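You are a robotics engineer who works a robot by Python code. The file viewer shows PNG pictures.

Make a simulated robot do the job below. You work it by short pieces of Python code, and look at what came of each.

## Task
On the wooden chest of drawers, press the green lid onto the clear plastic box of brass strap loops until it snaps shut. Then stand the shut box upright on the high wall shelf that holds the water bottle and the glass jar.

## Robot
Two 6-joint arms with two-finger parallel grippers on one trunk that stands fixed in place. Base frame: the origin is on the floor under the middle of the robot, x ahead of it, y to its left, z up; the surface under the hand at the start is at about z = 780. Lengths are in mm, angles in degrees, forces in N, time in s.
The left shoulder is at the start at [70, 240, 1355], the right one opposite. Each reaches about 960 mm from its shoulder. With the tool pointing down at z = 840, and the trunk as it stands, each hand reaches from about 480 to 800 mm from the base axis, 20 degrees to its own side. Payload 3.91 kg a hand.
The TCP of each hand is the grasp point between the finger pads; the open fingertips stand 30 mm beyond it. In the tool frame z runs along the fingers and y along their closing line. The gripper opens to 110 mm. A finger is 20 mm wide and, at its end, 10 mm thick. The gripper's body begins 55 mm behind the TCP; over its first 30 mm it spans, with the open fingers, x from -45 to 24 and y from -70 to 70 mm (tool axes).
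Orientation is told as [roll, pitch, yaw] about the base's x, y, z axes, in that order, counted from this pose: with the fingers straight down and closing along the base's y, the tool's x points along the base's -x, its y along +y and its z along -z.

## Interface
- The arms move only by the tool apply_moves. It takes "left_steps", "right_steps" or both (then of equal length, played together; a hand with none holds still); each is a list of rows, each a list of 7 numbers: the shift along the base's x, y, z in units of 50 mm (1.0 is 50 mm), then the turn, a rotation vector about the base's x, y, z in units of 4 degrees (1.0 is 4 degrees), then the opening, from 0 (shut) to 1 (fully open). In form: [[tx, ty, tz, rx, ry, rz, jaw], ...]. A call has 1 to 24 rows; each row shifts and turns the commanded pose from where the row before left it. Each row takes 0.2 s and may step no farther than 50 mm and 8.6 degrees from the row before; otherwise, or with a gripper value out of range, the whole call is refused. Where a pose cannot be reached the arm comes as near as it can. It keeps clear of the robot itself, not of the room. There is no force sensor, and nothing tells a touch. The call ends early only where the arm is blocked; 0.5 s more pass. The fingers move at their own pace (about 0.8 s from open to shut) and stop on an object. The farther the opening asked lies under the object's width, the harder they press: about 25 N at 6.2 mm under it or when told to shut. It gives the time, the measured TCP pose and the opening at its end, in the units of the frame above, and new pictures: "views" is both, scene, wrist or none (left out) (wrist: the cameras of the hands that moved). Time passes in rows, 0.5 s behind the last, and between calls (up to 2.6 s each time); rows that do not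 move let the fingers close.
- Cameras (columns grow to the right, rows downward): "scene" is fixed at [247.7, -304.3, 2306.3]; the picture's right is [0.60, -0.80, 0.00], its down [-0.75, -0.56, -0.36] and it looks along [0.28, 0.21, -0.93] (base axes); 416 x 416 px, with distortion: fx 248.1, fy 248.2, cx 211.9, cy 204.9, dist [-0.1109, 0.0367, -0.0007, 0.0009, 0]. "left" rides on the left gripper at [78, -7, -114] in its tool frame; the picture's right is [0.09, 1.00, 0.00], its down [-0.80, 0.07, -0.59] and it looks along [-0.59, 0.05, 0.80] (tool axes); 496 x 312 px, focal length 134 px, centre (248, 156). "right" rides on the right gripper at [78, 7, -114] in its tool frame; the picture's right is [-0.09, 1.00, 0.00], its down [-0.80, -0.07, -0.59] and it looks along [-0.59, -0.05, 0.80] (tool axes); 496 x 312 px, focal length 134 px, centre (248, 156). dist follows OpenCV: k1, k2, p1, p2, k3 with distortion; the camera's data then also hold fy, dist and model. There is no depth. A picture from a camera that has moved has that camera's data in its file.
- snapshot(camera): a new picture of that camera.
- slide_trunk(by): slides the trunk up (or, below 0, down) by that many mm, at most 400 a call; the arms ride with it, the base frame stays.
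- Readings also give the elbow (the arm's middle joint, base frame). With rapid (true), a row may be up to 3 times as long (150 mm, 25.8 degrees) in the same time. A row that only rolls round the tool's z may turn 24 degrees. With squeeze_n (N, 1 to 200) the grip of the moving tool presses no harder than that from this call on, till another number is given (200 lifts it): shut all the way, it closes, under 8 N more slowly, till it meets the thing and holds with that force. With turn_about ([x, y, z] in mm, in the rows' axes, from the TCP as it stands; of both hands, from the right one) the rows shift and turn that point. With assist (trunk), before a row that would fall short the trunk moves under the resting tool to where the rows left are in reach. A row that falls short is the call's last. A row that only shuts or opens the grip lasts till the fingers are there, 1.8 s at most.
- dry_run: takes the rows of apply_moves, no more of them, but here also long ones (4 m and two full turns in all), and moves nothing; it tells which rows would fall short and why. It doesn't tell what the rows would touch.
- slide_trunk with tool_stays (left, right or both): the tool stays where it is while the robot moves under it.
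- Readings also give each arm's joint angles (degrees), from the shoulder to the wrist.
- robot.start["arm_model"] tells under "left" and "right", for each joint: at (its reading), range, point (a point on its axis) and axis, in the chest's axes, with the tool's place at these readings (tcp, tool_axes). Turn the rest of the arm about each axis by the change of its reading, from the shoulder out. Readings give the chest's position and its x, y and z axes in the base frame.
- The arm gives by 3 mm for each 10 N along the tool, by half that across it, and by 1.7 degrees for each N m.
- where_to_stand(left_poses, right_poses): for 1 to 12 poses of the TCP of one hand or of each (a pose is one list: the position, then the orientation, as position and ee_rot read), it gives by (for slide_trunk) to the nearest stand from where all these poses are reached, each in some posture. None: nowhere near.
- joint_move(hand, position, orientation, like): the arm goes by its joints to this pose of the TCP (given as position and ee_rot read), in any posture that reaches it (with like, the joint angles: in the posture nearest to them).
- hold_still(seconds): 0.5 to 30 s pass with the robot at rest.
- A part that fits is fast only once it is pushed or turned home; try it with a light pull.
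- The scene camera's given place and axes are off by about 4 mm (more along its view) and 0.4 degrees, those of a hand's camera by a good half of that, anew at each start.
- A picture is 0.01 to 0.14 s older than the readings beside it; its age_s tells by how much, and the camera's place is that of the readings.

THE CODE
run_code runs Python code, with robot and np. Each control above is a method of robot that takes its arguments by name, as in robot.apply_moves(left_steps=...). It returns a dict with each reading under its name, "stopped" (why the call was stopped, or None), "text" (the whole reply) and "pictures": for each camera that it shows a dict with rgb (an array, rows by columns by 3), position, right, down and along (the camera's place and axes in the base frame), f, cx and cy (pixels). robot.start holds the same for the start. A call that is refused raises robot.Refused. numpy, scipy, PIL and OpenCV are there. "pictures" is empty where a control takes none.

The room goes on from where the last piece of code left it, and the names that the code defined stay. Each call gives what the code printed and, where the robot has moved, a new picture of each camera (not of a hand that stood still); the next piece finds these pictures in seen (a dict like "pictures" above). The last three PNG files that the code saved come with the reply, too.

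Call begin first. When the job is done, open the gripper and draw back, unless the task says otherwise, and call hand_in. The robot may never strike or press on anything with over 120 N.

Request:
begin()

```text
The code runs in /workdir/runs/start0.
clock: 0.0
left_position: [440.1, 619.7, 1499.6]
left_ee_rot: [0.0, 0.0, 0.0]
left_grip_width: 110.2
left_joint angles: [0.1, 131.5, 0.0, 77.7, 130.9, -98.2, -9.3]
left_elbow: [89.9, 548.8, 1626.5]
right_position: [463.4, -503.4, 1503.0]
right_ee_rot: [0.2, 0.0, 0.0]
right_grip_width: 109.9
right_joint angles: [-2.0, 143.1, 0.0, 88.2, 143.4, -89.2, -1.1]
right_elbow: [102.3, -484.2, 1683.7]
trunk travel left (down, up): [-850.0, 90.0]
chest position: [1.1, 1.6, 1353.4]
chest axes: [[1.0, 0.0002, -0.0019], [-0.0002, 1.0, -0.0003], [0.0019, 0.0003, 1.0]]
at 0 s; pictures: scene, right, left
```

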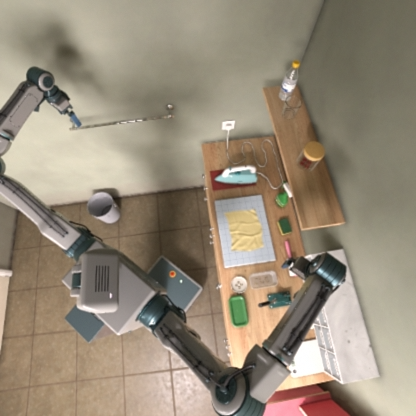

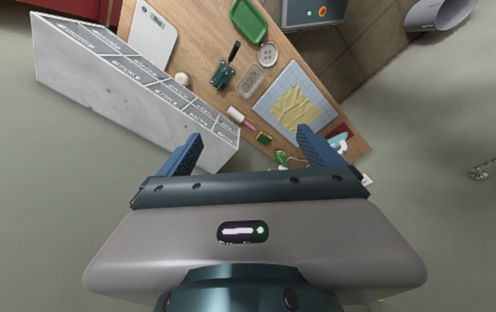

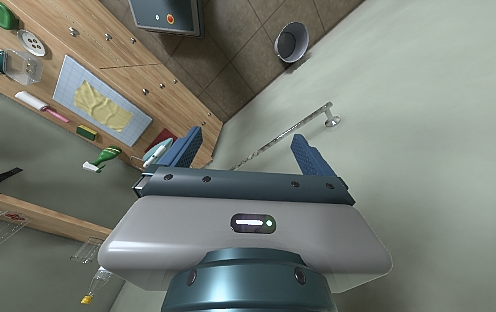

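```python
import numpy as np, cv2
from PIL import Image
s=robot.start
print(s.keys())
print(s['arm_model'])
for k,v in s['pictures'].items():
    print(k,{a:b for a,b in v.items() if a!='rgb'})
def save(img,name,sc=3,crop=None):
    im=img
    if crop is not None:
        x0,y0,x1,y1=crop; im=img[y0:y1,x0:x1]
    im=cv2.resize(im,None,fx=sc,fy=sc,interpolation=cv2.INTER_CUBIC)
    Image.fromarray(im).save(name)
save(s['pictures']['scene']['rgb'],'a.png',3)
save(s['pictures']['scene']['rgb'],'b.png',6,(190,180,360,350))
save(s['pictures']['right']['rgb'],'c.png',5,(130,0,380,180))
```

```text
dict_keys(['stopped', 'text', 'clock', 'left_position', 'left_ee_rot', 'left_grip_width', 'left_joint angles', 'left_elbow', 'right_position', 'right_ee_rot', 'right_grip_width', 'right_joint angles', 'right_elbow', 'trunk travel left (down, up)', 'chest position', 'chest axes', 'pictures', 'arm_model'])
{'left': {'at': [0.1, 131.55, 0.0, 77.66, 130.86, -98.17, -9.32], 'range': [[-66.0, 170.0], [-23.0, 147.0], [0.0, 0.0], [2.0, 144.0], [-164.0, 164.0], [-115.0, 115.0], [-172.0, 172.0]], 'point': [[67.4, 165.4, 0.9], [67.4, 239.6, 0.9], [67.1, 331.6, 82.5], [86.4, 546.3, 273.0], [194.6, 579.4, 302.7], [433.6, 618.5, 338.2], [433.8, 618.5, 283.2]], 'axis': [[0.0, -1.0, -0.0003], [1.0, 0.0, 0.0036], [0.0, 0.0, 0.0], [0.0027, 0.6635, -0.7482], [-0.9764, -0.1598, -0.1452], [0.1616, -0.9869, -0.0001], [-0.003, -0.0006, 1.0]], 'slides': [False, False, False, False, False, False, False], 'tcp': [434.2, 618.6, 148.2], 'tool_axes': [[-1.0, 0.0003, -0.003], [0.0003, 1.0, 0.0006], [0.003, 0.0006, -1.0]]}, 'right': {'at': [-2.04, 143.15, 0.0, 88.23, 143.36, -89.24, -1.07], 'range': [[-66.0, 170.0], [-23.0, 147.0], [0.0, 0.0], [2.0, 144.0], [-164.0, 164.0], [-115.0, 115.0], [-172.0, 172.0]], 'point':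 [[67.4, -166.2, 0.8], [67.4, -240.4, 0.7], [70.7, -314.2, 99.1], [98.5, -486.5, 327.9], [213.6, -500.6, 342.8], [458.3, -505.1, 340.6], [458.6, -504.9, 285.6]], 'axis': [[0.0, -1.0, -0.0003], [-0.9994, 0.0, 0.0338], [0.0, 0.0, 0.0], [0.0202, 0.8, 0.5997], [0.9998, -0.0185, -0.0091], [-0.0185, -0.9998, -0.0037], [0.0042, 0.0036, -1.0]], 'slides': [False, False, False, False, False, False, False], 'tcp': [459.1, -504.4, 150.6], 'tool_axes': [[-1.0, -0.0001, -0.0042], [-0.0002, 1.0, 0.0036], [0.0042, 0.0036, -1.0]]}}
scene {'position': array([ 247.7, -304.3, 2306.3]), 'right': array([ 0.6038, -0.7971,  0.    ]), 'down': array([-0.7451, -0.5644, -0.3554]), 'along': array([ 0.2833,  0.2146, -0.9347]), 'f': 248.1, 'cx': 211.9, 'cy': 204.9, 'fy': 248.2, 'dist': array([-0.1109,  0.0367, -0.0007,  0.0009,  0.    ]), 'model': 'radial', 'age_s': 0.111}
right {'position': array([ 386.2, -496.8, 1617.3]), 'right': array([0.0884, 0.996 , 0.0036]), 'down': array([ 0.8004, -0.0732,  0.595 ]), 'along': array([ 0.5929, -0.0496, -0.8037]), 'f': 134.0, 'cx': 248.0, 'cy': 156.0, 'age_s': 0.096}
left {'position': array([ 362. ,  613.4, 1614.9]), 'right': array([-0.0881,  0.9961, -0.001 ]), 'down': array([0.8001, 0.0714, 0.5957]), 'along': array([ 0.5934,  0.0517, -0.8033]), 'f': 134.0, 'cx': 248.0, 'cy': 156.0, 'age_s': 0.097}
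at 0 s; pictures: a.png, b.png, c.png
```

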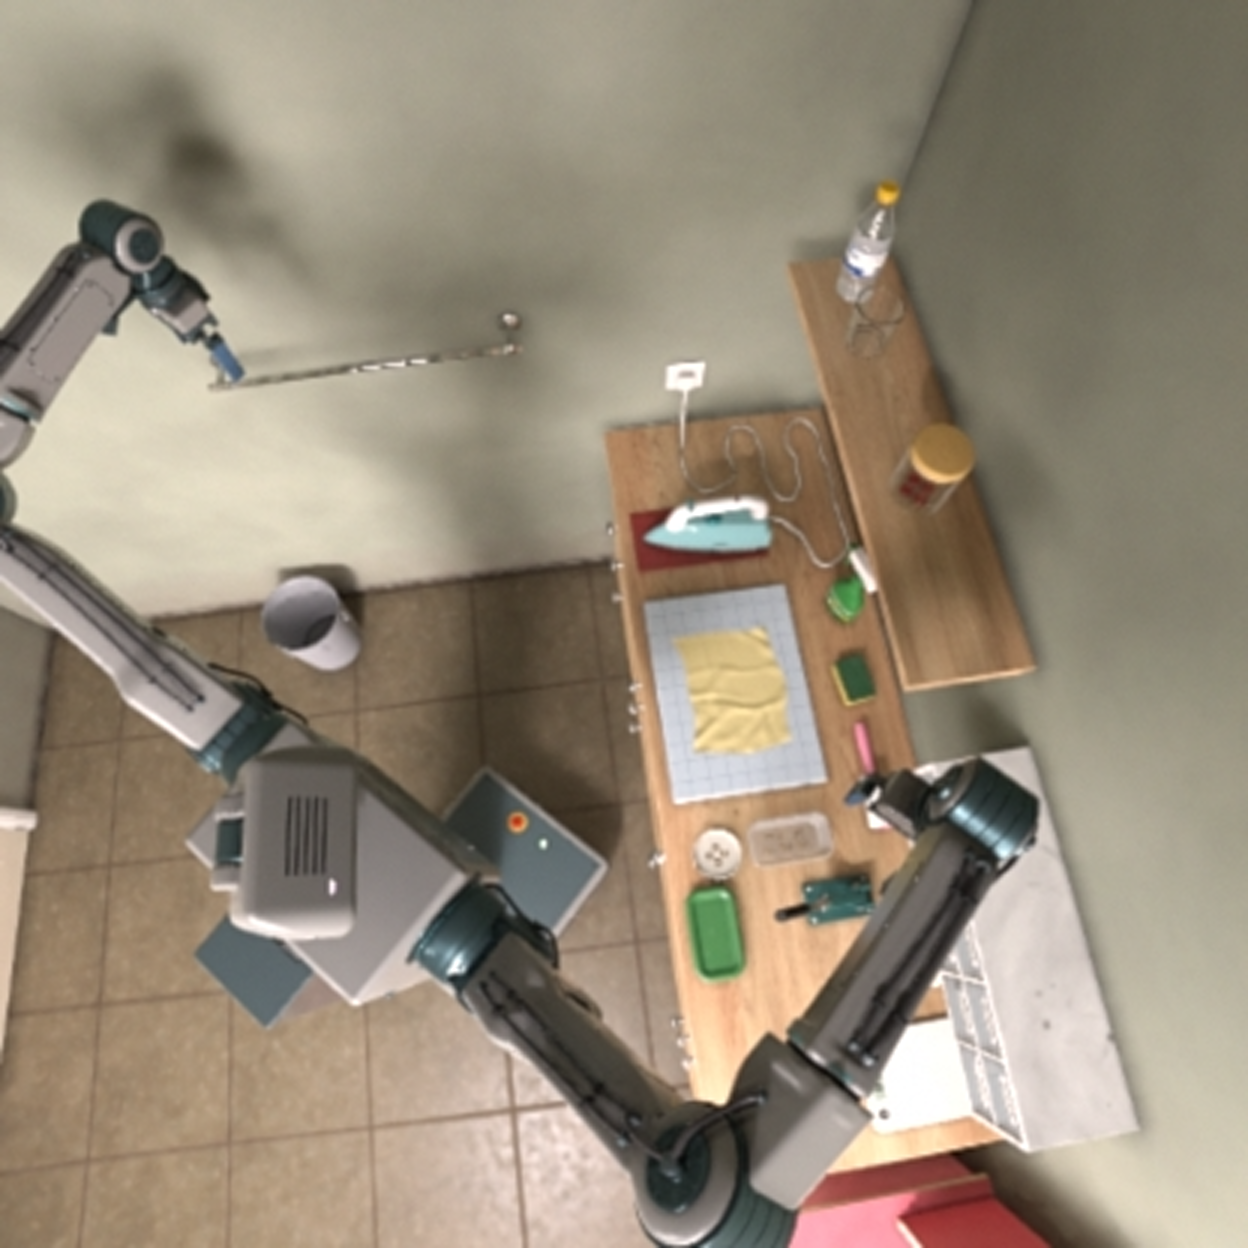

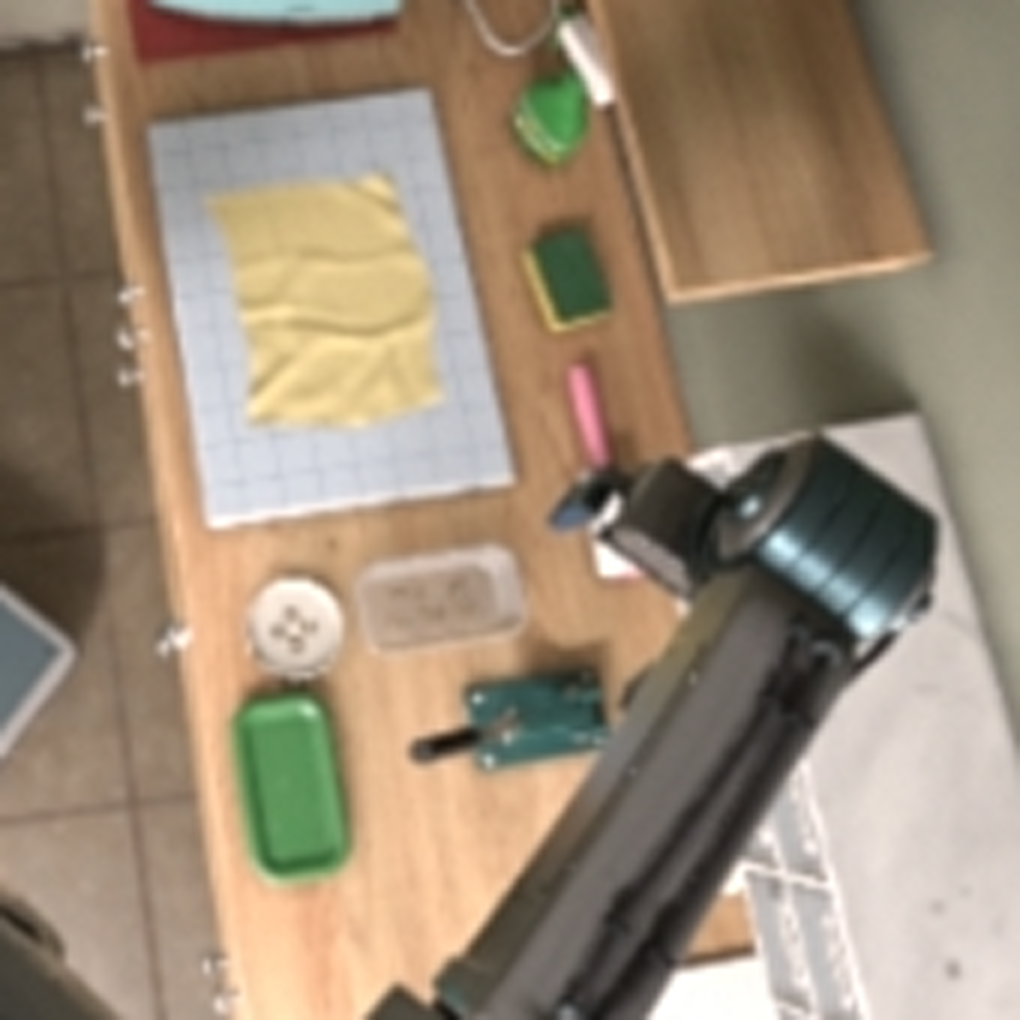

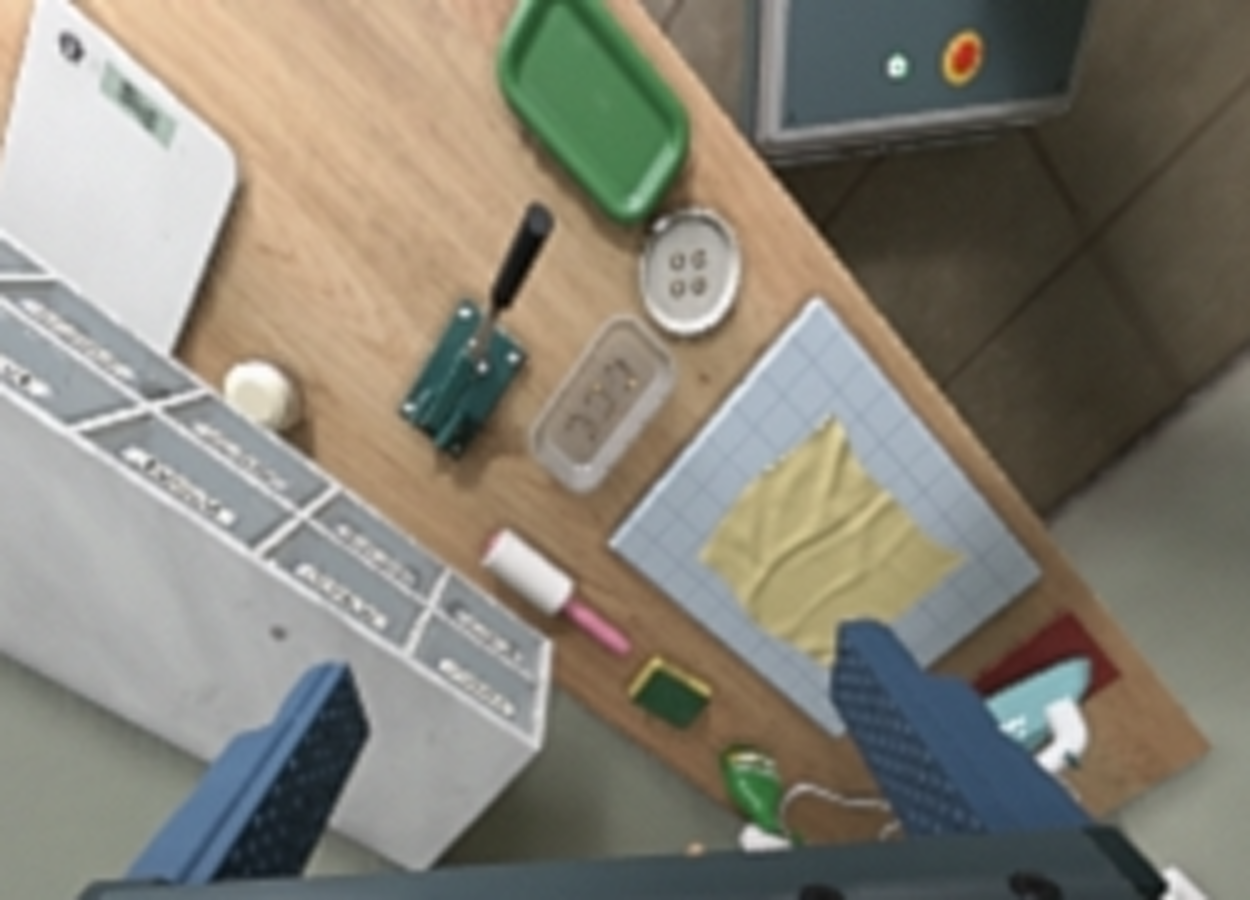

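```python
from scipy.spatial.transform import Rotation as Rot
def ray(c,u,v):
    if c.get('dist') is not None:
        K=np.array([[c['f'],0,c['cx']],[0,c.get('fy',c['f']),c['cy']],[0,0,1.]])
        p=cv2.undistortPointsIter(np.array([[[u,v]]],float),K,np.array(c['dist']),None,None,(3,50,1e-9))[0,0]
        x,y=p
    else:
        x=(u-c['cx'])/c['f']; y=(v-c['cy'])/c['f']
    d=x*np.array(c['right'])+y*np.array(c['down'])+np.array(c['along'])
    return np.array(c['position'],float),d/np.linalg.norm(d)
def onz(c,u,v,z):
    o,d=ray(c,u,v); return o+d*(z-o[2])/d[2]
def proj(c,P):
    P=np.atleast_2d(np.array(P,float))-np.array(c['position'])
    X=P@np.array(c['right']);Y=P@np.array(c['down']);Z=P@np.array(c['along'])
    x=X/Z;y=Y/Z
    if c.get('dist') is not None:
        k1,k2,p1,p2,k3=c['dist']; r2=x*x+y*y
        f=1+k1*r2+k2*r2*r2+k3*r2**3
        x,y=x*f+2*p1*x*y+p2*(r2+2*x*x), y*f+p1*(r2+2*y*y)+2*p2*x*y
    return np.stack([c['f']*x+c['cx'],c.get('fy',c['f'])*y+c['cy']],1)
def tri(obs):
    A=np.zeros((3,3));b=np.zeros(3);rs=[]
    for c,u,v in obs:
        o,d=ray(c,u,v);M=np.eye(3)-np.outer(d,d);A+=M;b+=M@o;rs.append((o,M))
    p=np.linalg.solve(A,b)
    return p,[round(float(np.linalg.norm(M@(p-o))),1) for o,M in rs]
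np.set_printoptions(precision=1,suppress=True)
S0=s['pictures']['scene'];R0=s['pictures']['right'];L0=s['pictures']['left']
def sc3(u,v): return (S0,u/3-1/3,v/3-1/3)
def sb(u,v): return (S0,190+(u+.5)/6-.5,180+(v+.5)/6-.5)
def rc(u,v): return (R0,130+(u+.5)/5-.5,(v+.5)/5-.5)
print('mat corner',tri([sb(210,527),rc(818,297)]),tri([sb(515,485),rc(610,545)]),tri([sb(148,127),rc(1040,575)]))
print('lid',tri([sb(292,787),rc(595,100)]))
print('dish',tri([sb(296,628),rc(688,274)]))
print('box',tri([sb(440,598),rc(603,402)]))
print('handle',tri([sb(420,750),rc(538,215)]))
print('table corner',tri([sc3(606,432),rc(1210,748)]))
print('cab corner',tri([sc3(1030,747),rc(425,872)]))
for n,(u,v) in dict(a=(606,432),b=(700,1100),c=(820,410),d=(915,760)).items(): print(n,onz(*sc3(u,v),780))
for z in (1100,1200,1300,1400):
    print(z,[onz(*sc3(u,v),z) for u,v in [(790,264),(903,686),(1035,667),(895,258)]])
save(L0['rgb'],'a.png',5,(0,100,200,312))
save(S0['rgb'],'b.png',6,(240,50,370,240))
```

```text
mat corner (array([ 425. , -262.4,  778.7]), [9.9, 9.9]) (array([ 678.2, -495.1,  680.1]), [3.5, 3.5]) (array([742.1,  55.6, 765.4]), [5.6, 5.6])
lid (array([ 272.8, -471.3,  850.8]), [11.8, 11.8])
dish (array([ 395.3, -391.7,  781.7]), [11.6, 11.6])
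box (array([ 497.7, -486. ,  809.3]), [13.0, 13.0])
handle (array([ 352.9, -516.7, 1045.7]), [11.8, 11.8])
table corner (array([1051.5,  407.6,  756.4]), [7.5, 7.5])
cab corner (array([ 772.6, -666.2, 1204.6]), [5.6, 5.6])
a [1046.9  395.1  780. ]
b [  26.1 -616.3  780. ]
c [1422.3   13.1  780. ]
d [ 803.6 -608.9  780. ]
1100 [array([1470.4,  202.1, 1100. ]), array([ 784.3, -464.6, 1100. ]), array([ 955.3, -637.4, 1100. ]), array([1634.3,   28.4, 1100. ])]
1200 [array([1369. ,  160.1, 1200. ]), array([ 739.8, -451.3, 1200. ]), array([ 896.6, -609.8, 1200. ]), array([1519.3,    0.9, 1200. ])]
1300 [array([1267.7,  118.1, 1300. ]), array([ 695.3, -438.1, 1300. ]), array([ 838. , -582.1, 1300. ]), array([1404.4,  -26.7, 1300. ])]
1400 [array([1166.3,   76.1, 1400. ]), array([ 650.9, -424.8, 1400. ]), array([ 779.3, -554.5, 1400. ]), array([1289.4,  -54.3, 1400. ])]
at 0 s; pictures: a.png, b.png
```

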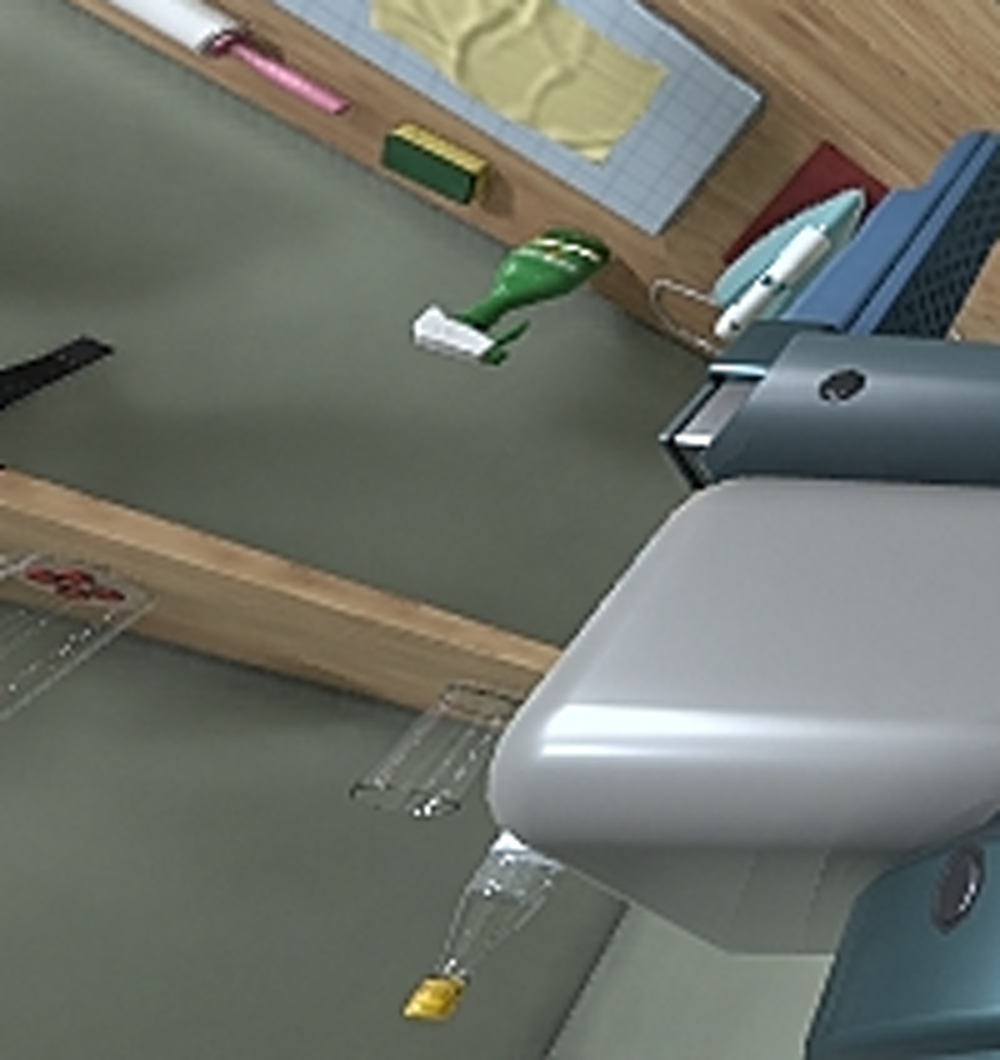

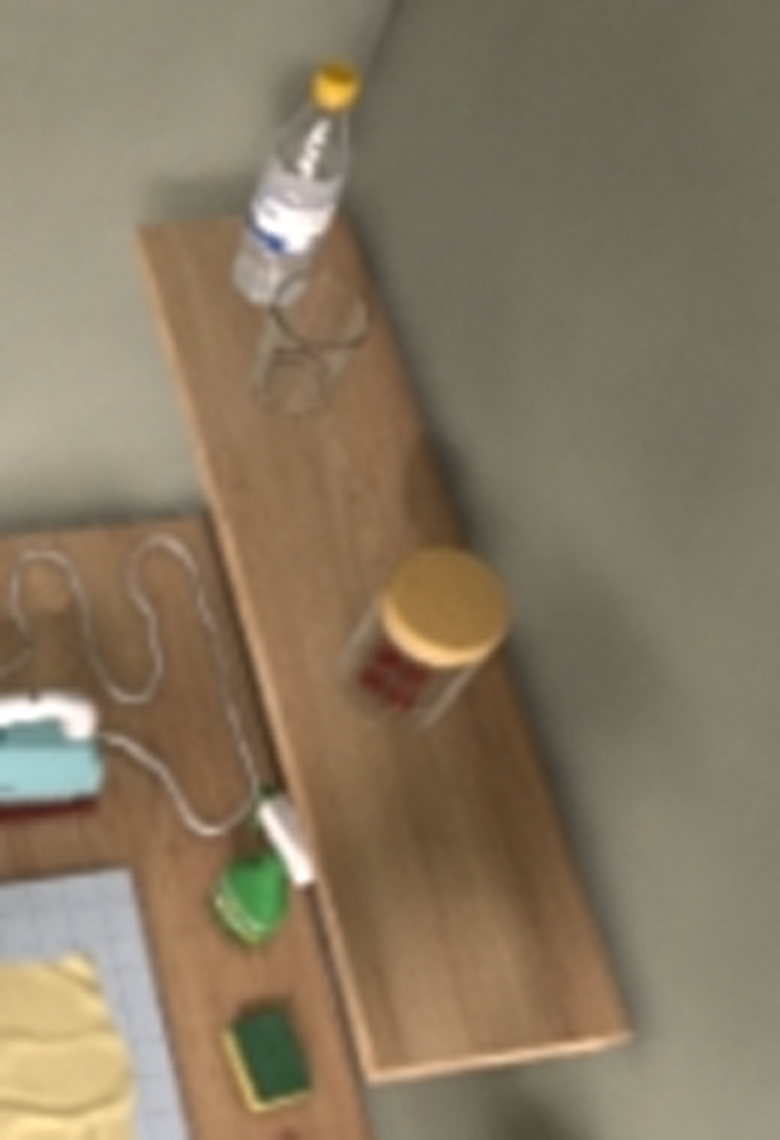

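```python
def la(u,v): return (L0,(u+.5)/5-.5,100+(v+.5)/5-.5)
def sb2(u,v): return (S0,240+(u+.5)/6-.5,50+(v+.5)/6-.5)
print('cap',tri([la(432,997),sb2(337,86)]))
print('glass bottom',tri([la(482,703),sb2(292,380)]))
print('jar bottom',tri([la(75,585),sb2(393,680)]))
print('mat',tri([la(762,97),sb(148,127),rc(1040,575)]),tri([la(657,235),sb(430,90)]))
print('sponge',tri([la(430,170),sb(572,272),rc(670,698)]))
R00=np.diag([-1.,1,-1])
def RM(rpy): return Rot.from_euler('xyz',rpy,degrees=True).as_matrix()@R00
def RPY(R): return Rot.from_matrix(R@R00.T).as_euler('xyz',degrees=True)
cmd={h:dict(p=np.array(s[h+'_position'],float),R=RM(s[h+'_ee_rot']),g=1.0) for h in('left','right')}
last=s
def rows_to(h,p=None,R=None,g=None,step=40,astep=7,n=None,frm=None):
    c=frm or cmd[h]
    p=c['p'] if p is None else np.array(p,float)
    R=c['R'] if R is None else (RM(R) if np.ndim(R)==1 else R)
    g=c['g'] if g is None else g
    d=p-c['p']; rv=Rot.from_matrix(R@c['R'].T).as_rotvec(degrees=True)
    if n is None: n=max(1,int(np.ceil(np.linalg.norm(d)/step)),int(np.ceil(np.linalg.norm(rv)/astep)))
    return [[*(d/n/50),*(rv/n/4),g]]*n, dict(p=p,R=R,g=g)
def show(r,h):
    print(h,np.array(r[h+'_position']),np.array(r[h+'_ee_rot']),'grip',r[h+'_grip_width'],'q',r[h+'_joint angles'],'elb',r[h+'_elbow'],'chestz',r.get('chest position',[0,0,0])[2],'stopped',r['stopped'])
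def go(h,p=None,R=None,g=None,step=40,astep=7,n=None,views=None,quiet=False,**kw):
    global last
    rows,t=rows_to(h,p,R,g,step,astep,n)
    rows=[[float(x) for x in r] for r in rows]
    for i in range(0,len(rows),24):
        a={h+'_steps':rows[i:i+24]}; a.update(kw)
        if views and i+24>=len(rows): a['views']=views
        r=robot.apply_moves(**a); last=r
        if r['stopped']:
            print('STOPPED',r['text']); 
            cmd[h]=dict(p=np.array(r[h+'_position'],float),R=RM(r[h+'_ee_rot']),g=t['g']); return r
    cmd[h]=t
    if not quiet: show(r,h)
    return r
def dry(h,poses):
    c=cmd[h];rows=[]
    for p,R in poses:
        rr,c=rows_to(h,p,R,None,n=1,frm=c); rows+=[[float(x) for x in r] for r in rr]
    r=robot.dry_run(**{h+'_steps':rows}); print(r['text']); return r
dry('right',[([400,-470,1150],[0,0,0])])
save(L0['rgb'],'a.png',8,(0,0,100,130))
```

```text
cap (array([1267.4,  -13.1, 1518.6]), [0.9, 0.9])
glass bottom (array([1173.8,  -87. , 1325.4]), [1.0, 1.0])
jar bottom (array([ 972.2, -296.1, 1321.5]), [0.5, 0.5])
mat (array([730. ,  40.8, 798.3]), [2.5, 9.0, 7.9]) (array([ 954.2, -176.2,  805.6]), [2.9, 2.9])
sponge (array([ 861.8, -419.4,  811.9]), [4.9, 12.8, 14.5])
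right hand would fall short: row 1 (row 1: the arm can't take that pose from this posture; short by 11.0 mm and 0.0 degrees; the last pose is in reach with the trunk moved by -50.0 mm; with assist the robot looks for a place from which the rows are in reach)
at 0 s; pictures: scene, a.png
```

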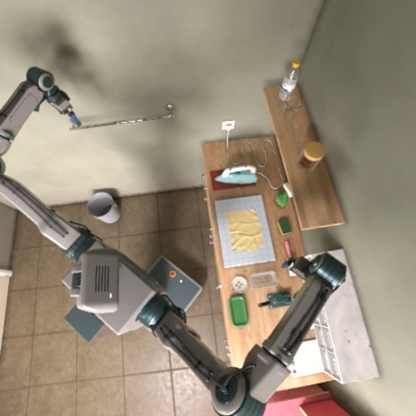

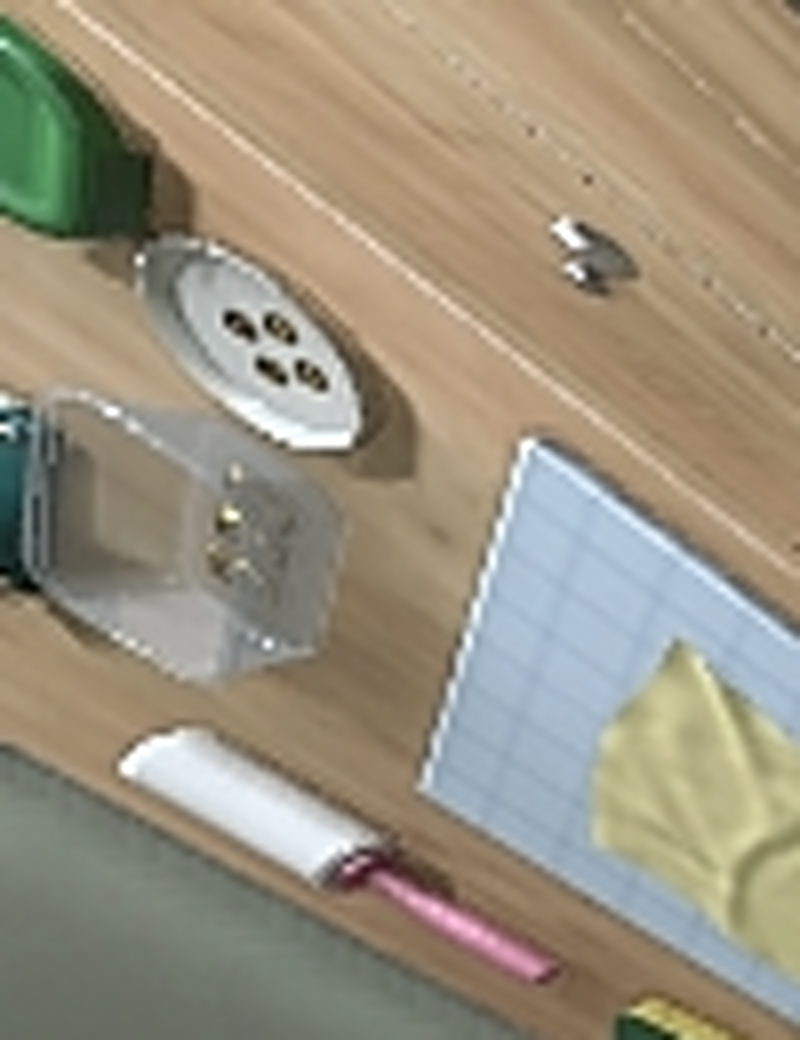

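```python
def sync(r):
    global last
    last=r
    for h in('left','right'):
        cmd[h]=dict(p=np.array(r[h+'_position'],float),R=RM(r[h+'_ee_rot']),g=cmd[h]['g'])
r=robot.slide_trunk(by=-200); print(r['text']); sync(r)
dry('right',[([400,-470,1150],[0,0,0])])
dry('right',[([400,-470,1150],[0,0,-45])])
print(robot.where_to_stand(right_poses=[[285,-475,810,0,0,45],[500,-490,880,0,0,-45],[500,-490,1000,0,0,-45],[285,-475,1000,0,0,45]])['text'])
```

```text
clock: 3.0
left_position: [440.7, 618.0, 1300.3]
left_ee_rot: [0.0, 0.1, 0.0]
left_grip_width: 110.2
left_joint angles: [0.0, 131.5, 0.0, 77.8, 130.8, -98.1, -9.2]
left_elbow: [91.4, 546.5, 1426.3]
right_position: [465.5, -504.4, 1302.6]
right_ee_rot: [0.2, 0.0, 0.0]
right_grip_width: 109.9
right_joint angles: [-2.1, 143.1, 0.0, 88.3, 143.3, -89.1, -1.0]
right_elbow: [103.0, -483.4, 1484.2]
trunk travel left (down, up): [-650.0, 290.0]
chest position: [1.9, 0.3, 1156.1]
chest axes: [[1.0, 0.0, -0.002], [0.0, 1.0, -0.0001], [0.002, 0.0001, 1.0]]
every row is in reach
every row is in reach
by: None
at 3 s; pictures: scene, right, left
```

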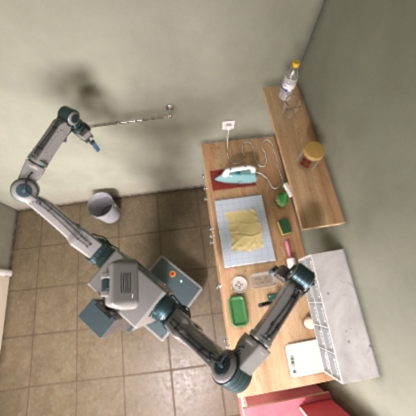

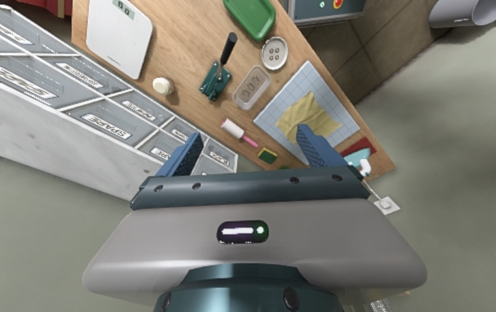

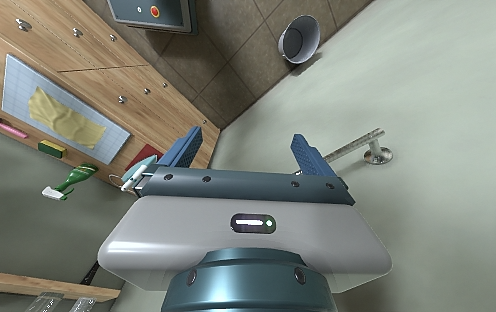

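```python
from scipy.optimize import least_squares
AM=s['arm_model']
def fk(h,q,cz,full=False):
    m=AM[h];R=np.eye(3);t=np.zeros(3);pts=[]
    for i in range(7):
        p=np.array(m['point'][i]);a=np.array(m['axis'][i])
        pts.append(R@p+t)
        if np.linalg.norm(a)<.5: continue
        Ri=Rot.from_rotvec(a/np.linalg.norm(a)*np.radians(q[i]-m['at'][i])).as_matrix()
        t=t+R@(p-Ri@p);R=R@Ri
    off=np.array([3.,0.5,cz])
    P=R@np.array(m['tcp'])+t+off; RR=R@np.array(m['tool_axes']).T
    return (P,RR,np.array(pts)+off) if full else (P,RR)
idx=[0,1,3,4,5,6]
def ik(h,p,rpy,cz,q0):
    Rt=RM(rpy) if np.ndim(rpy)==1 else rpy
    rg=np.array(AM[h]['range'])[idx]
    def f(x):
        q=np.zeros(7);q[idx]=x;P,R=fk(h,q,cz)
        return np.r_[P-p,Rot.from_matrix(R@Rt.T).as_rotvec()*300]
    x0=np.clip(np.array(q0)[idx],rg[:,0]+.01,rg[:,1]-.01)
    r=least_squares(f,x0,bounds=(rg[:,0],rg[:,1]),max_nfev=60)
    q=np.zeros(7);q[idx]=r.x
    return q,np.linalg.norm(r.fun)
q=last['right_joint angles'];print(fk('right',q,1156.1))
for cz in (1350,1250,1150,1050,950):
    print('cz',cz)
    for p,o in [([285,-475,810],[0,0,45]),([285,-475,810],[0,0,-135]),([285,-475,1000],[0,0,45]),([500,-490,880],[0,0,-45]),([500,-490,1000],[0,0,-45]),([500,-490,1150],[0,0,-45])]:
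        qq,e=ik('right',np.array(p),o,cz,q);print('  ',p,o,qq,round(e,1),fk('right',qq,cz,True)[2][3])
```

```text
(array([ 462.5, -504. , 1305.7]), array([[-1.,  0.,  0.],
       [ 0.,  1.,  0.],
       [-0.,  0., -1.]]))
cz 1350
   [285, -475, 810] [0, 0, 45] [-31.   51.    0.  110.5  44.2 -73.  -28.5] 0.0 [ -45.1 -558.4 1118.7]
   [285, -475, 810] [0, 0, -135] [-31.   51.    0.  110.5  44.2 -73.  151.5] 0.0 [ -45.1 -558.5 1118.8]
   [285, -475, 1000] [0, 0, 45] [-35.6  90.    0.  128.9  66.2 -67.9  -0.4] 49.5 [  86.7 -650.  1339.1]
   [500, -490, 880] [0, 0, -45] [  8.9  36.    0.   90.7  36.  -99.6  45.4] 0.0 [ 142.3 -480.8 1026.1]
   [500, -490, 1000] [0, 0, -45] [-55.3 136.2   0.  100.9 122.2 -27.9  61.3] 0.0 [ 324.7 -523.8 1503.2]
   [500, -490, 1150] [0, 0, -45] [-31.7 130.8   0.  105.9 121.2 -49.   61. ] 0.0 [ 227.7 -550.5 1568.4]
cz 1250
   [285, -475, 810] [0, 0, 45] [-49.4  90.    0.  122.7  57.9 -50.7  -0.5] 4.1 [  83.5 -650.  1235.5]
   [285, -475, 810] [0, 0, -135] [-42.6  80.5   0.  122.1  57.9 -60.1 172. ] 7.8 [  39.6 -644.4 1187.3]
   [285, -475, 1000] [0, 0, 45] [-15.   90.    0.  134.1  79.9 -87.3  -0. ] 78.3 [  89.7 -650.  1245.5]
   [500, -490, 880] [0, 0, -45] [-58.7 137.4   0.   99.6 123.8 -25.2  60.4] 0.0 [ 338.4 -517.5 1391.1]
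   [500, -490, 1000] [0, 0, -45] [-39.  131.6   0.  105.2 119.8 -42.2  62. ] 0.0 [ 256.9 -546.5 1450.2]
   [500, -490, 1150] [0, 0, -45] [-20.  132.6   0.  104.4 127.5 -60.8  57.1] 0.0 [ 183.6 -541.8 1504.9]
cz 1150
   [285, -475, 810] [0, 0, 45] [-33.8  90.    0.  129.5  67.4 -69.9  -0.4] 53.5 [  87.1 -650.  1139.6]
   [285, -475, 810] [0, 0, -135] [-29.1  84.2   0.  127.   69.1 -75.7 172. ] 56.9 [  67.6 -647.9 1104.4]
   [285, -475, 1000] [0, 0, 45] [   9.    90.     0.   134.7   96.9 -104.6    0.2] 81.7 [  90.2 -650.  1153.8]
   [500, -490, 880] [0, 0, -45] [-42.1 132.3   0.  104.7 119.7 -39.3  62.2] 0.0 [ 269.8 -543.4 1342.3]
   [500, -490, 1000] [0, 0, -45] [-25.3 131.1   0.  105.7 123.9 -55.2  59.3] 0.0 [ 203.3 -548.9 1386.2]
   [500, -490, 1150] [0, 0, -45] [-12.5 138.    0.   99.  136.2 -71.   51.4] 0.0 [ 155.6 -514.6 1443.8]
cz 1050
   [285, -475, 810] [0, 0, 45] [-12.7  90.    0.  134.4  81.5 -89.2   0. ] 79.9 [  89.9 -650.  1046.3]
   [285, -475, 810] [0, 0, -135] [-10.9  87.8   0.  130.   83.6 -91.2 172. ] 84.2 [  87.1 -649.7 1031.5]
   [285, -475, 1000] [0, 0, 45] [  29.    93.2    0.   130.4  112.1 -115.    -1.5] 58.6 [  76.9 -649.4 1080.1]
   [500, -490, 880] [0, 0, -45] [-27.7 130.9   0.  105.9 122.7 -52.8  60.1] 0.0 [ 212.4 -550.2 1279. ]
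   [500, -490, 1000] [0, 0, -45] [-15.7 135.    0.  102.2 131.8 -66.   54.4] 0.0 [ 167.9 -530.  1324.4]
   [500, -490, 1150] [0, 0, -45] [ -9.  144.6   0.   89.7 144.6 -81.4  44.8] 0.0 [ 141.7 -477.5 1377.9]
cz 950
   [285, -475, 810] [0, 0, 45] [  11.4   90.     0.   134.5   98.5 -106.1    0.2] 80.5 [  90.  -650.   954.6]
   [285, -475, 810] [0, 0, -135] [   8.5   93.7    0.   130.2  100.1 -102.1  172. ] 85.4 [  86.2 -649.1  980. ]
   [285, -475, 1000] [0, 0, 45] [  37.6  104.2    0.   123.3  122.7 -115.    -9.5] 18.0 [  24.8 -637.5 1042.3]
   [500, -490, 880] [0, 0, -45] [-17.3 134.    0.  103.2 130.  -63.9  55.5] 0.0 [ 173.7 -535.3 1216.6]
   [500, -490, 1000] [0, 0, -45] [-10.3 141.3   0.   94.8 140.6 -76.   48.1] 0.0 [ 146.8 -496.7 1261.9]
   [500, -490, 1150] [0, 0, -45] [ -6.1 147.    0.   79.  149.2 -91.8  39.1] 26.8 [ 126.  -463.4 1290.6]
at 3 s; pictures: none, as the robot has not moved
```

```python
r=go('right',[420,-440,1150],[0,0,-20],views='both')
V={}
V['r1']=r['pictures']['right']
save(V['r1']['rgb'],'a.png',3)
```

```text
right [ 417.3 -439.2 1148. ] [ -0.1   0.  -19.7] grip 109.9 q [1.5, 131.2, 0.0, 117.0, 128.4, -73.9, 40.6] elb [83.5, -547.1, 1423.1] chestz 1156.2 stopped None
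at 5 s; pictures: scene, right, a.png
```

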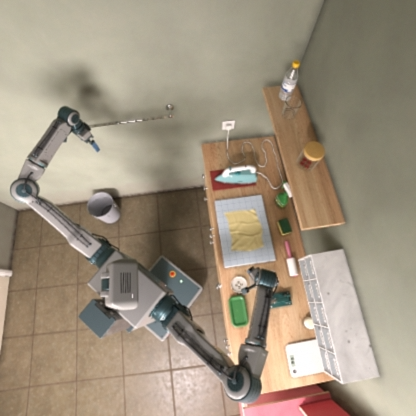

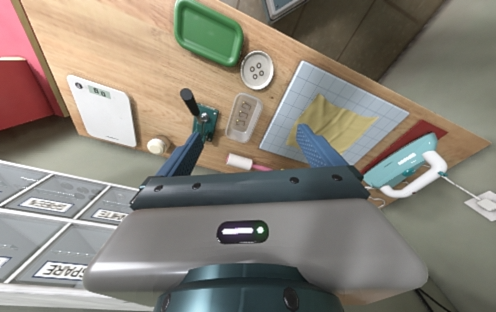

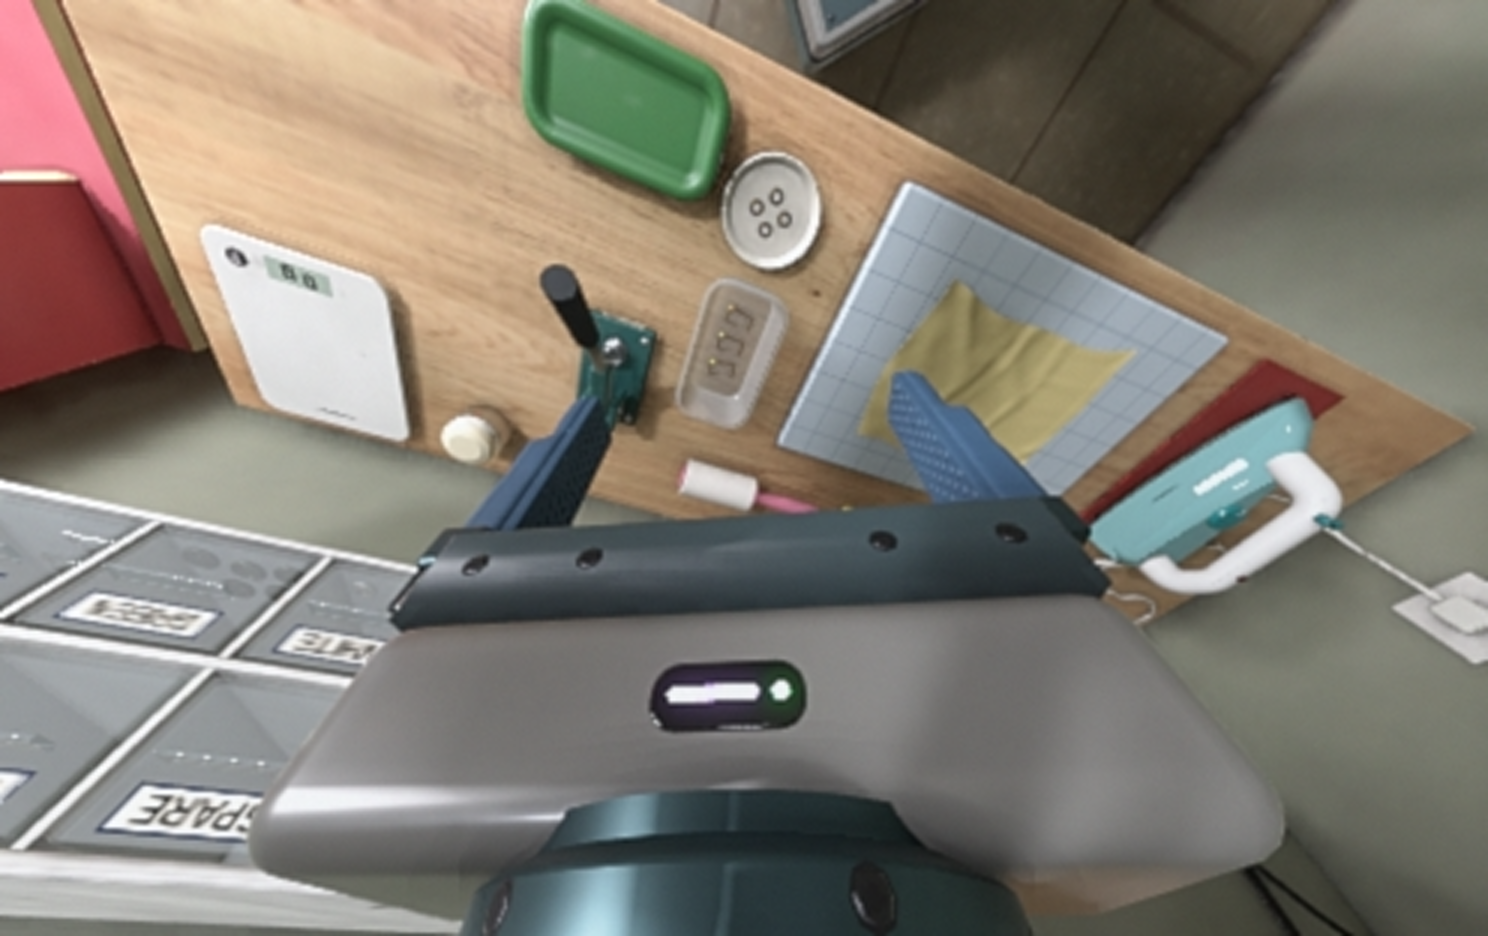

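```python
def px(c,u,v,sc,x0=0,y0=0): return (c,x0+(u+.5)/sc-.5,y0+(v+.5)/sc-.5)
r1=V['r1']
print('lever',tri([px(r1,558,282,3),rc(540,215),sb(420,750)]))
print('lid ctr',tri([px(r1,630,100,3),rc(600,100),sb(292,787)]))
print('dish rings',tri([px(r1,770,212,3),rc(688,274),sb(294,629),px(L0,277,348,8)]))
print('mat c',tri([px(r1,906,182,3),rc(818,297),sb(210,527),px(L0,530,440,8)]))
print('mat c',tri([px(r1,779,443,3),rc(610,545),sb(515,485),px(L0,422,790,8)]))
print('loops',tri([px(r1,730,345,3),rc(603,402),px(L0,255,540,8)]))
save(r1['rgb'],'a.png',8,(160,0,290,160))
save(seen['scene']['rgb'],'b.png',8,(220,250,330,350))
```

```text
lever (array([ 351.1, -516.9, 1033.3]), [3.9, 10.5, 12.5])
lid ctr (array([ 272.7, -468.1,  858.4]), [2.2, 10.4, 10.0])
dish rings (array([ 393.2, -393.7,  791.8]), [8.5, 9.4, 13.2, 6.5])
mat c (array([ 424. , -267.9,  797.7]), [8.1, 9.5, 11.4, 8.3])
mat c (array([ 646.3, -489.8,  794.9]), [5.9, 8.0, 8.5, 8.2])
loops (array([ 493.7, -491.9,  789.2]), [4.0, 5.7, 9.4])
at 5 s; pictures: a.png, b.png
```

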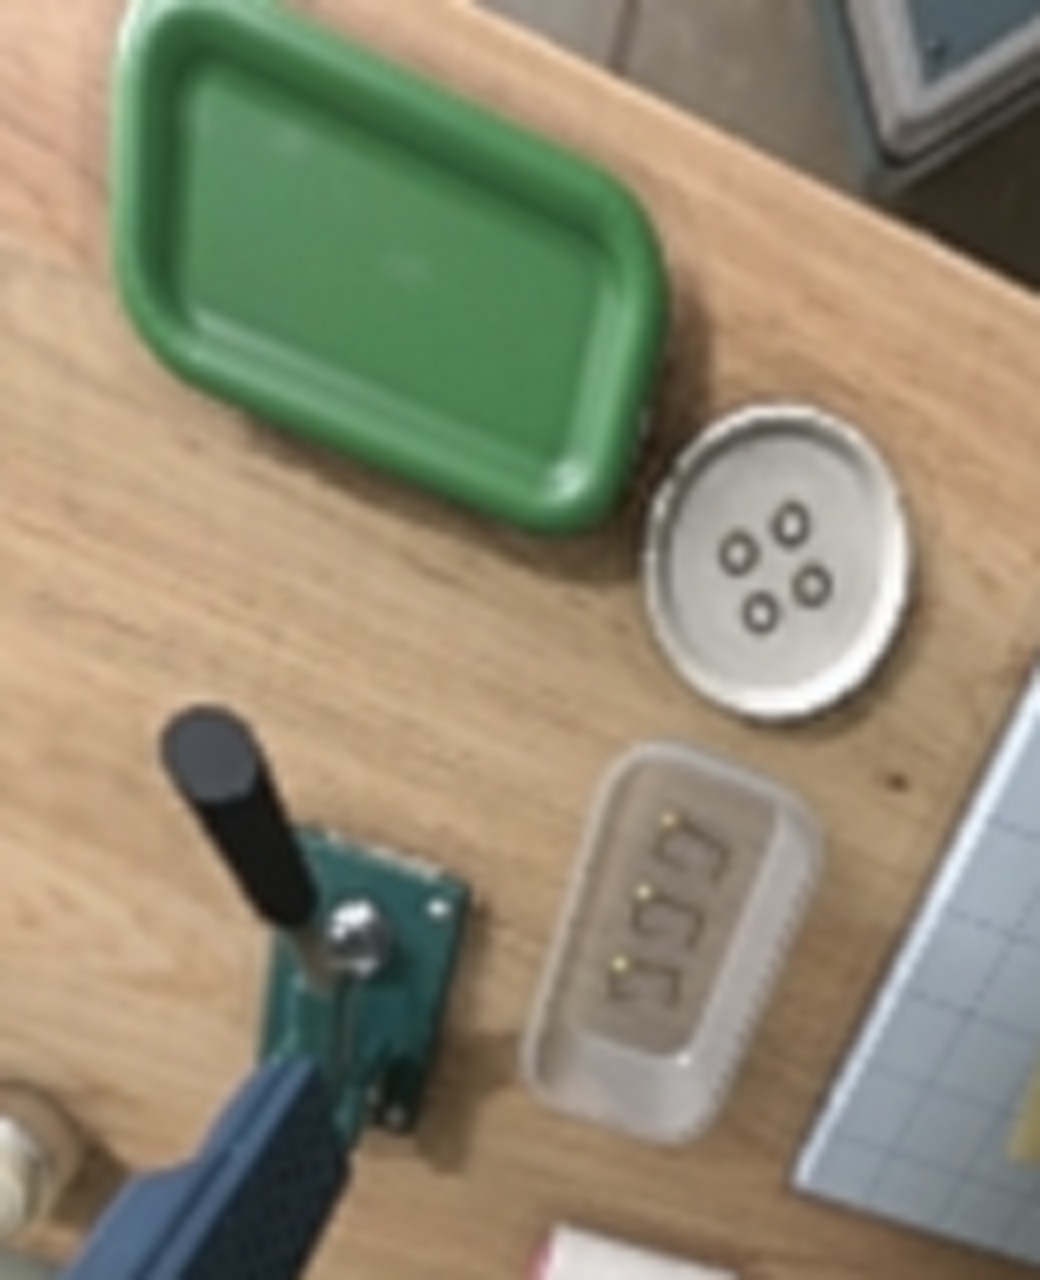

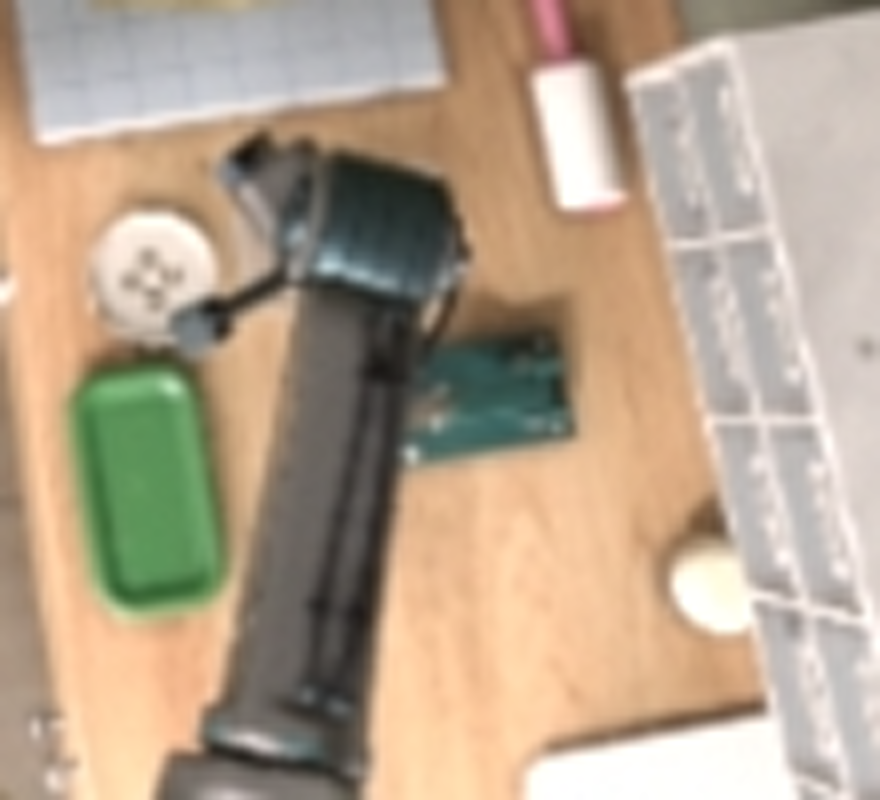

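```python
def look(zdir,xhint):
    z=np.array(zdir,float);z/=np.linalg.norm(z)
    x=np.array(xhint,float);x-=z*(x@z);x/=np.linalg.norm(x)
    return np.stack([x,np.cross(z,x),z],1)
ql=last['left_joint angles']
for p,zd in [([330,-200,930],[-.1,-.9,-.4]),([380,-230,920],[-.1,-.9,-.4]),([300,-200,930],[.1,-.9,-.4]),([450,-250,930],[0,-.9,-.4])]:
    Rl=look(zd,[0,0,1])
    for cz in (1156,1280):
        qq,e=ik('left',np.array(p),Rl,cz,ql);print(p,cz,RPY(Rl),qq,round(e,1),fk('left',qq,cz,True)[2][[3,5]])
Rl=look([-.1,-.9,-.4],[0,0,1])
dry('left',[([520,300,1200],look([0,-.5,-.8],[-1,-1,0])),([480,0,1050],Rl),([380,-200,930],Rl)])
```

```text
[330, -200, 930] 1156 [-0.  66.2 83.7] [-36.3  97.8   0.  144.  164.  -26.9  66. ] 395.9 [[ 119.3  646.3 1190. ]
 [ 280.7  369.4 1024.8]]
[330, -200, 930] 1280 [-0.  66.2 83.7] [-50.7  98.1   0.  144.  164.  -19.4  52.3] 416.1 [[ 127.5  646.  1302.1]
 [ 241.7  369.3 1101.1]]
[380, -230, 920] 1156 [-0.  66.2 83.7] [-33.6  98.2   0.  144.  164.  -25.1  68.6] 434.5 [[ 119.3  645.9 1194.8]
 [ 287.3  369.2 1035.7]]
[380, -230, 920] 1280 [-0.  66.2 83.7] [-47.1  98.7   0.  144.  164.  -18.3  55.8] 458.2 [[ 129.6  645.3 1309. ]
 [ 253.9  369.1 1113.3]]
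[300, -200, 930] 1156 [ 0.  66.2 96.3] [  -8.2  -23.     0.   130.1   59.  -111.2  117.7] 200.4 [[ 36.7  80.1 780.4]
 [350.4 164.6 937. ]]
[300, -200, 930] 1280 [ 0.  66.2 96.3] [-17.  -23.    0.  112.7  54.9 -98.6  93.9] 168.3 [[-20.4  80.1 914. ]
 [337.1 127.  920.9]]
[450, -250, 930] 1156 [ 0. 66. 90.] [-28.   97.7   0.  144.  164.  -21.3  75.7] 466.4 [[ 113.8  646.3 1196.3]
 [ 297.5  369.4 1056.4]]
[450, -250, 930] 1280 [ 0. 66. 90.] [-41.   97.6   0.  144.  164.  -15.6  63.4] 491.1 [[ 120.8  646.5 1308.7]
 [ 268.9  369.4 1131.7]]
left hand would fall short: row 1, 2, 3 (row 1: joint 4 at its end (1 is at the shoulder); short by 121.0 mm and 18.0 degrees; no clear posture reaches the last pose from here; with assist the robot looks for a place from which the rows are in reach)
at 5 s; pictures: scene
```

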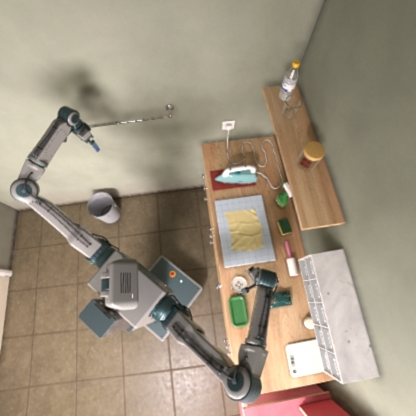

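```python
U=np.array([.711,.703,0]);U/=np.linalg.norm(U);W=np.array([U[1],-U[0],0]);Z=np.array([0,0,1.])
def T(u,w,z): return u*U+w*W+z*Z
def UW(p): return np.array([p@U,p@W,p[2]])
def segd(a,b,c,d):
    t=np.linspace(0,1,25)[:,None]
    A=a+t*(b-a);B=c+t*(d-c)
    return np.linalg.norm(A[:,None]-B[None],axis=2).min()
LEV=(np.array([351,-517,1035.]),np.array([410,-575,880.]))
def plan(poses,cz=None,q=None,h='right',n=4,frm=None,verbose=True):
    cz=cz or last['chest position'][2]; q=np.array(q if q is not None else last[h+'_joint angles'])
    c=frm or cmd[h];p0=c['p'];R0_=c['R']
    for p,R in poses:
        p=np.array(p,float);R=RM(R) if np.ndim(R)==1 else R
        rv=Rot.from_matrix(R@R0_.T).as_rotvec()
        for t in np.linspace(0,1,n+1)[1:]:
            pp=p0+t*(p-p0);RR=Rot.from_rotvec(rv*t).as_matrix()@R0_
            q,e=ik(h,pp,RR,cz,q);P,_,pts=fk(h,q,cz,True)
            if verbose: print(UW(pp),RPY(RR),'q',q[idx],'e %.1f'%e,'elb',UW(pts[3]),'lev fore %.0f hand %.0f'%(segd(pts[3],pts[5],*LEV),segd(pts[5],P,*LEV)))
        p0=p;R0_=R
    return q
print(UW(LEV[0]),UW(np.array([272.7,-468,858])),UW(np.array([494,-492,789])),UW(np.array([393,-394,790])))
plan([(T(110,560,1100),[0,0,-45]),(T(110,560,900),[0,0,-45])])
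```

```text
[-113.9  614.4 1035. ] [-135.1  524.5  858. ] [  5.4 697.2 789. ] [  2.4 556.5 790. ]
[  19.5  596.1 1137.5] [  0.    0.  -26.2] q [ -4.5 139.3 117.6 134.3 -65.3  45.7] e 0.0 elb [-275.5  441.2 1465.3] lev fore 322 hand 169
[  49.6  584.1 1125. ] [  0.    0.  -32.5] q [ -9.1 146.8 118.3 140.4 -58.   50.4] e 0.0 elb [-224.4  431.4 1492.7] lev fore 326 hand 189
[  79.8  572.  1112.5] [  0.    0.  -38.7] q [-10.7 147.  119.9 141.3 -53.4  56.9] e 24.1 elb [-216.9  437.2 1491.2] lev fore 314 hand 193
[ 110.  560. 1100.] [  0.   0. -45.] q [-12.3 147.  121.3 142.1 -48.9  63.2] e 49.1 elb [-210.3  443.8 1488.8] lev fore 302 hand 198
[ 110.  560. 1050.] [  0.   0. -45.] q [-18.4 147.  123.2 137.5 -42.2  66.9] e 43.3 elb [-185.5  468.3 1477.1] lev fore 269 hand 194
[ 110.  560. 1000.] [  0.   0. -45.] q [-25.1 147.  124.2 132.  -35.5  71.2] e 40.2 elb [-159.4  494.1 1460. ] lev fore 238 hand 193
[110. 560. 950.] [  0.   0. -45.] q [-32.3 147.  124.3 125.3 -29.2  76.5] e 39.8 elb [-133.3  519.9 1437.1] lev fore 211 hand 190
[110. 560. 900.] [  0.   0. -45.] q [-39.8 147.  123.6 117.2 -23.3  83. ] e 42.1 elb [-108.7  544.2 1408.7] lev fore 187 hand 185
at 5 s; pictures: none, as the robot has not moved
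```

```python
V['r0']=R0
S1=seen['scene']
def sb3(u,v): return px(S1,u,v,8,220,250)
print('cab top front',UW(tri([sb3(732,42),rc(540,748)])[0]),'bottom front',UW(tri([sb3(630,78),rc(550,642)])[0]),'top back',UW(tri([sc3(1030,747),rc(425,872)])[0]))
r=go('right',T(20,680,1060),[0,0,-45],views='wrist')
V['r2']=r['pictures']['right']
save(V['r2']['rgb'],'a.png',3)
```

```text
cab top front [  81.6  865.9 1186.6] bottom front [ 96.4 894.3 929.2] top back [  81.  1017.  1204.6]
right [ 491.1 -467.6 1059.3] [ -0.1   0.1 -45.2] grip 109.9 q [-18.4, 133.9, 0.0, 108.0, 127.7, -59.8, 60.0] elb [181.3, -533.0, 1421.9] chestz 1156.2 stopped None
at 7 s; pictures: scene, right, a.png
```

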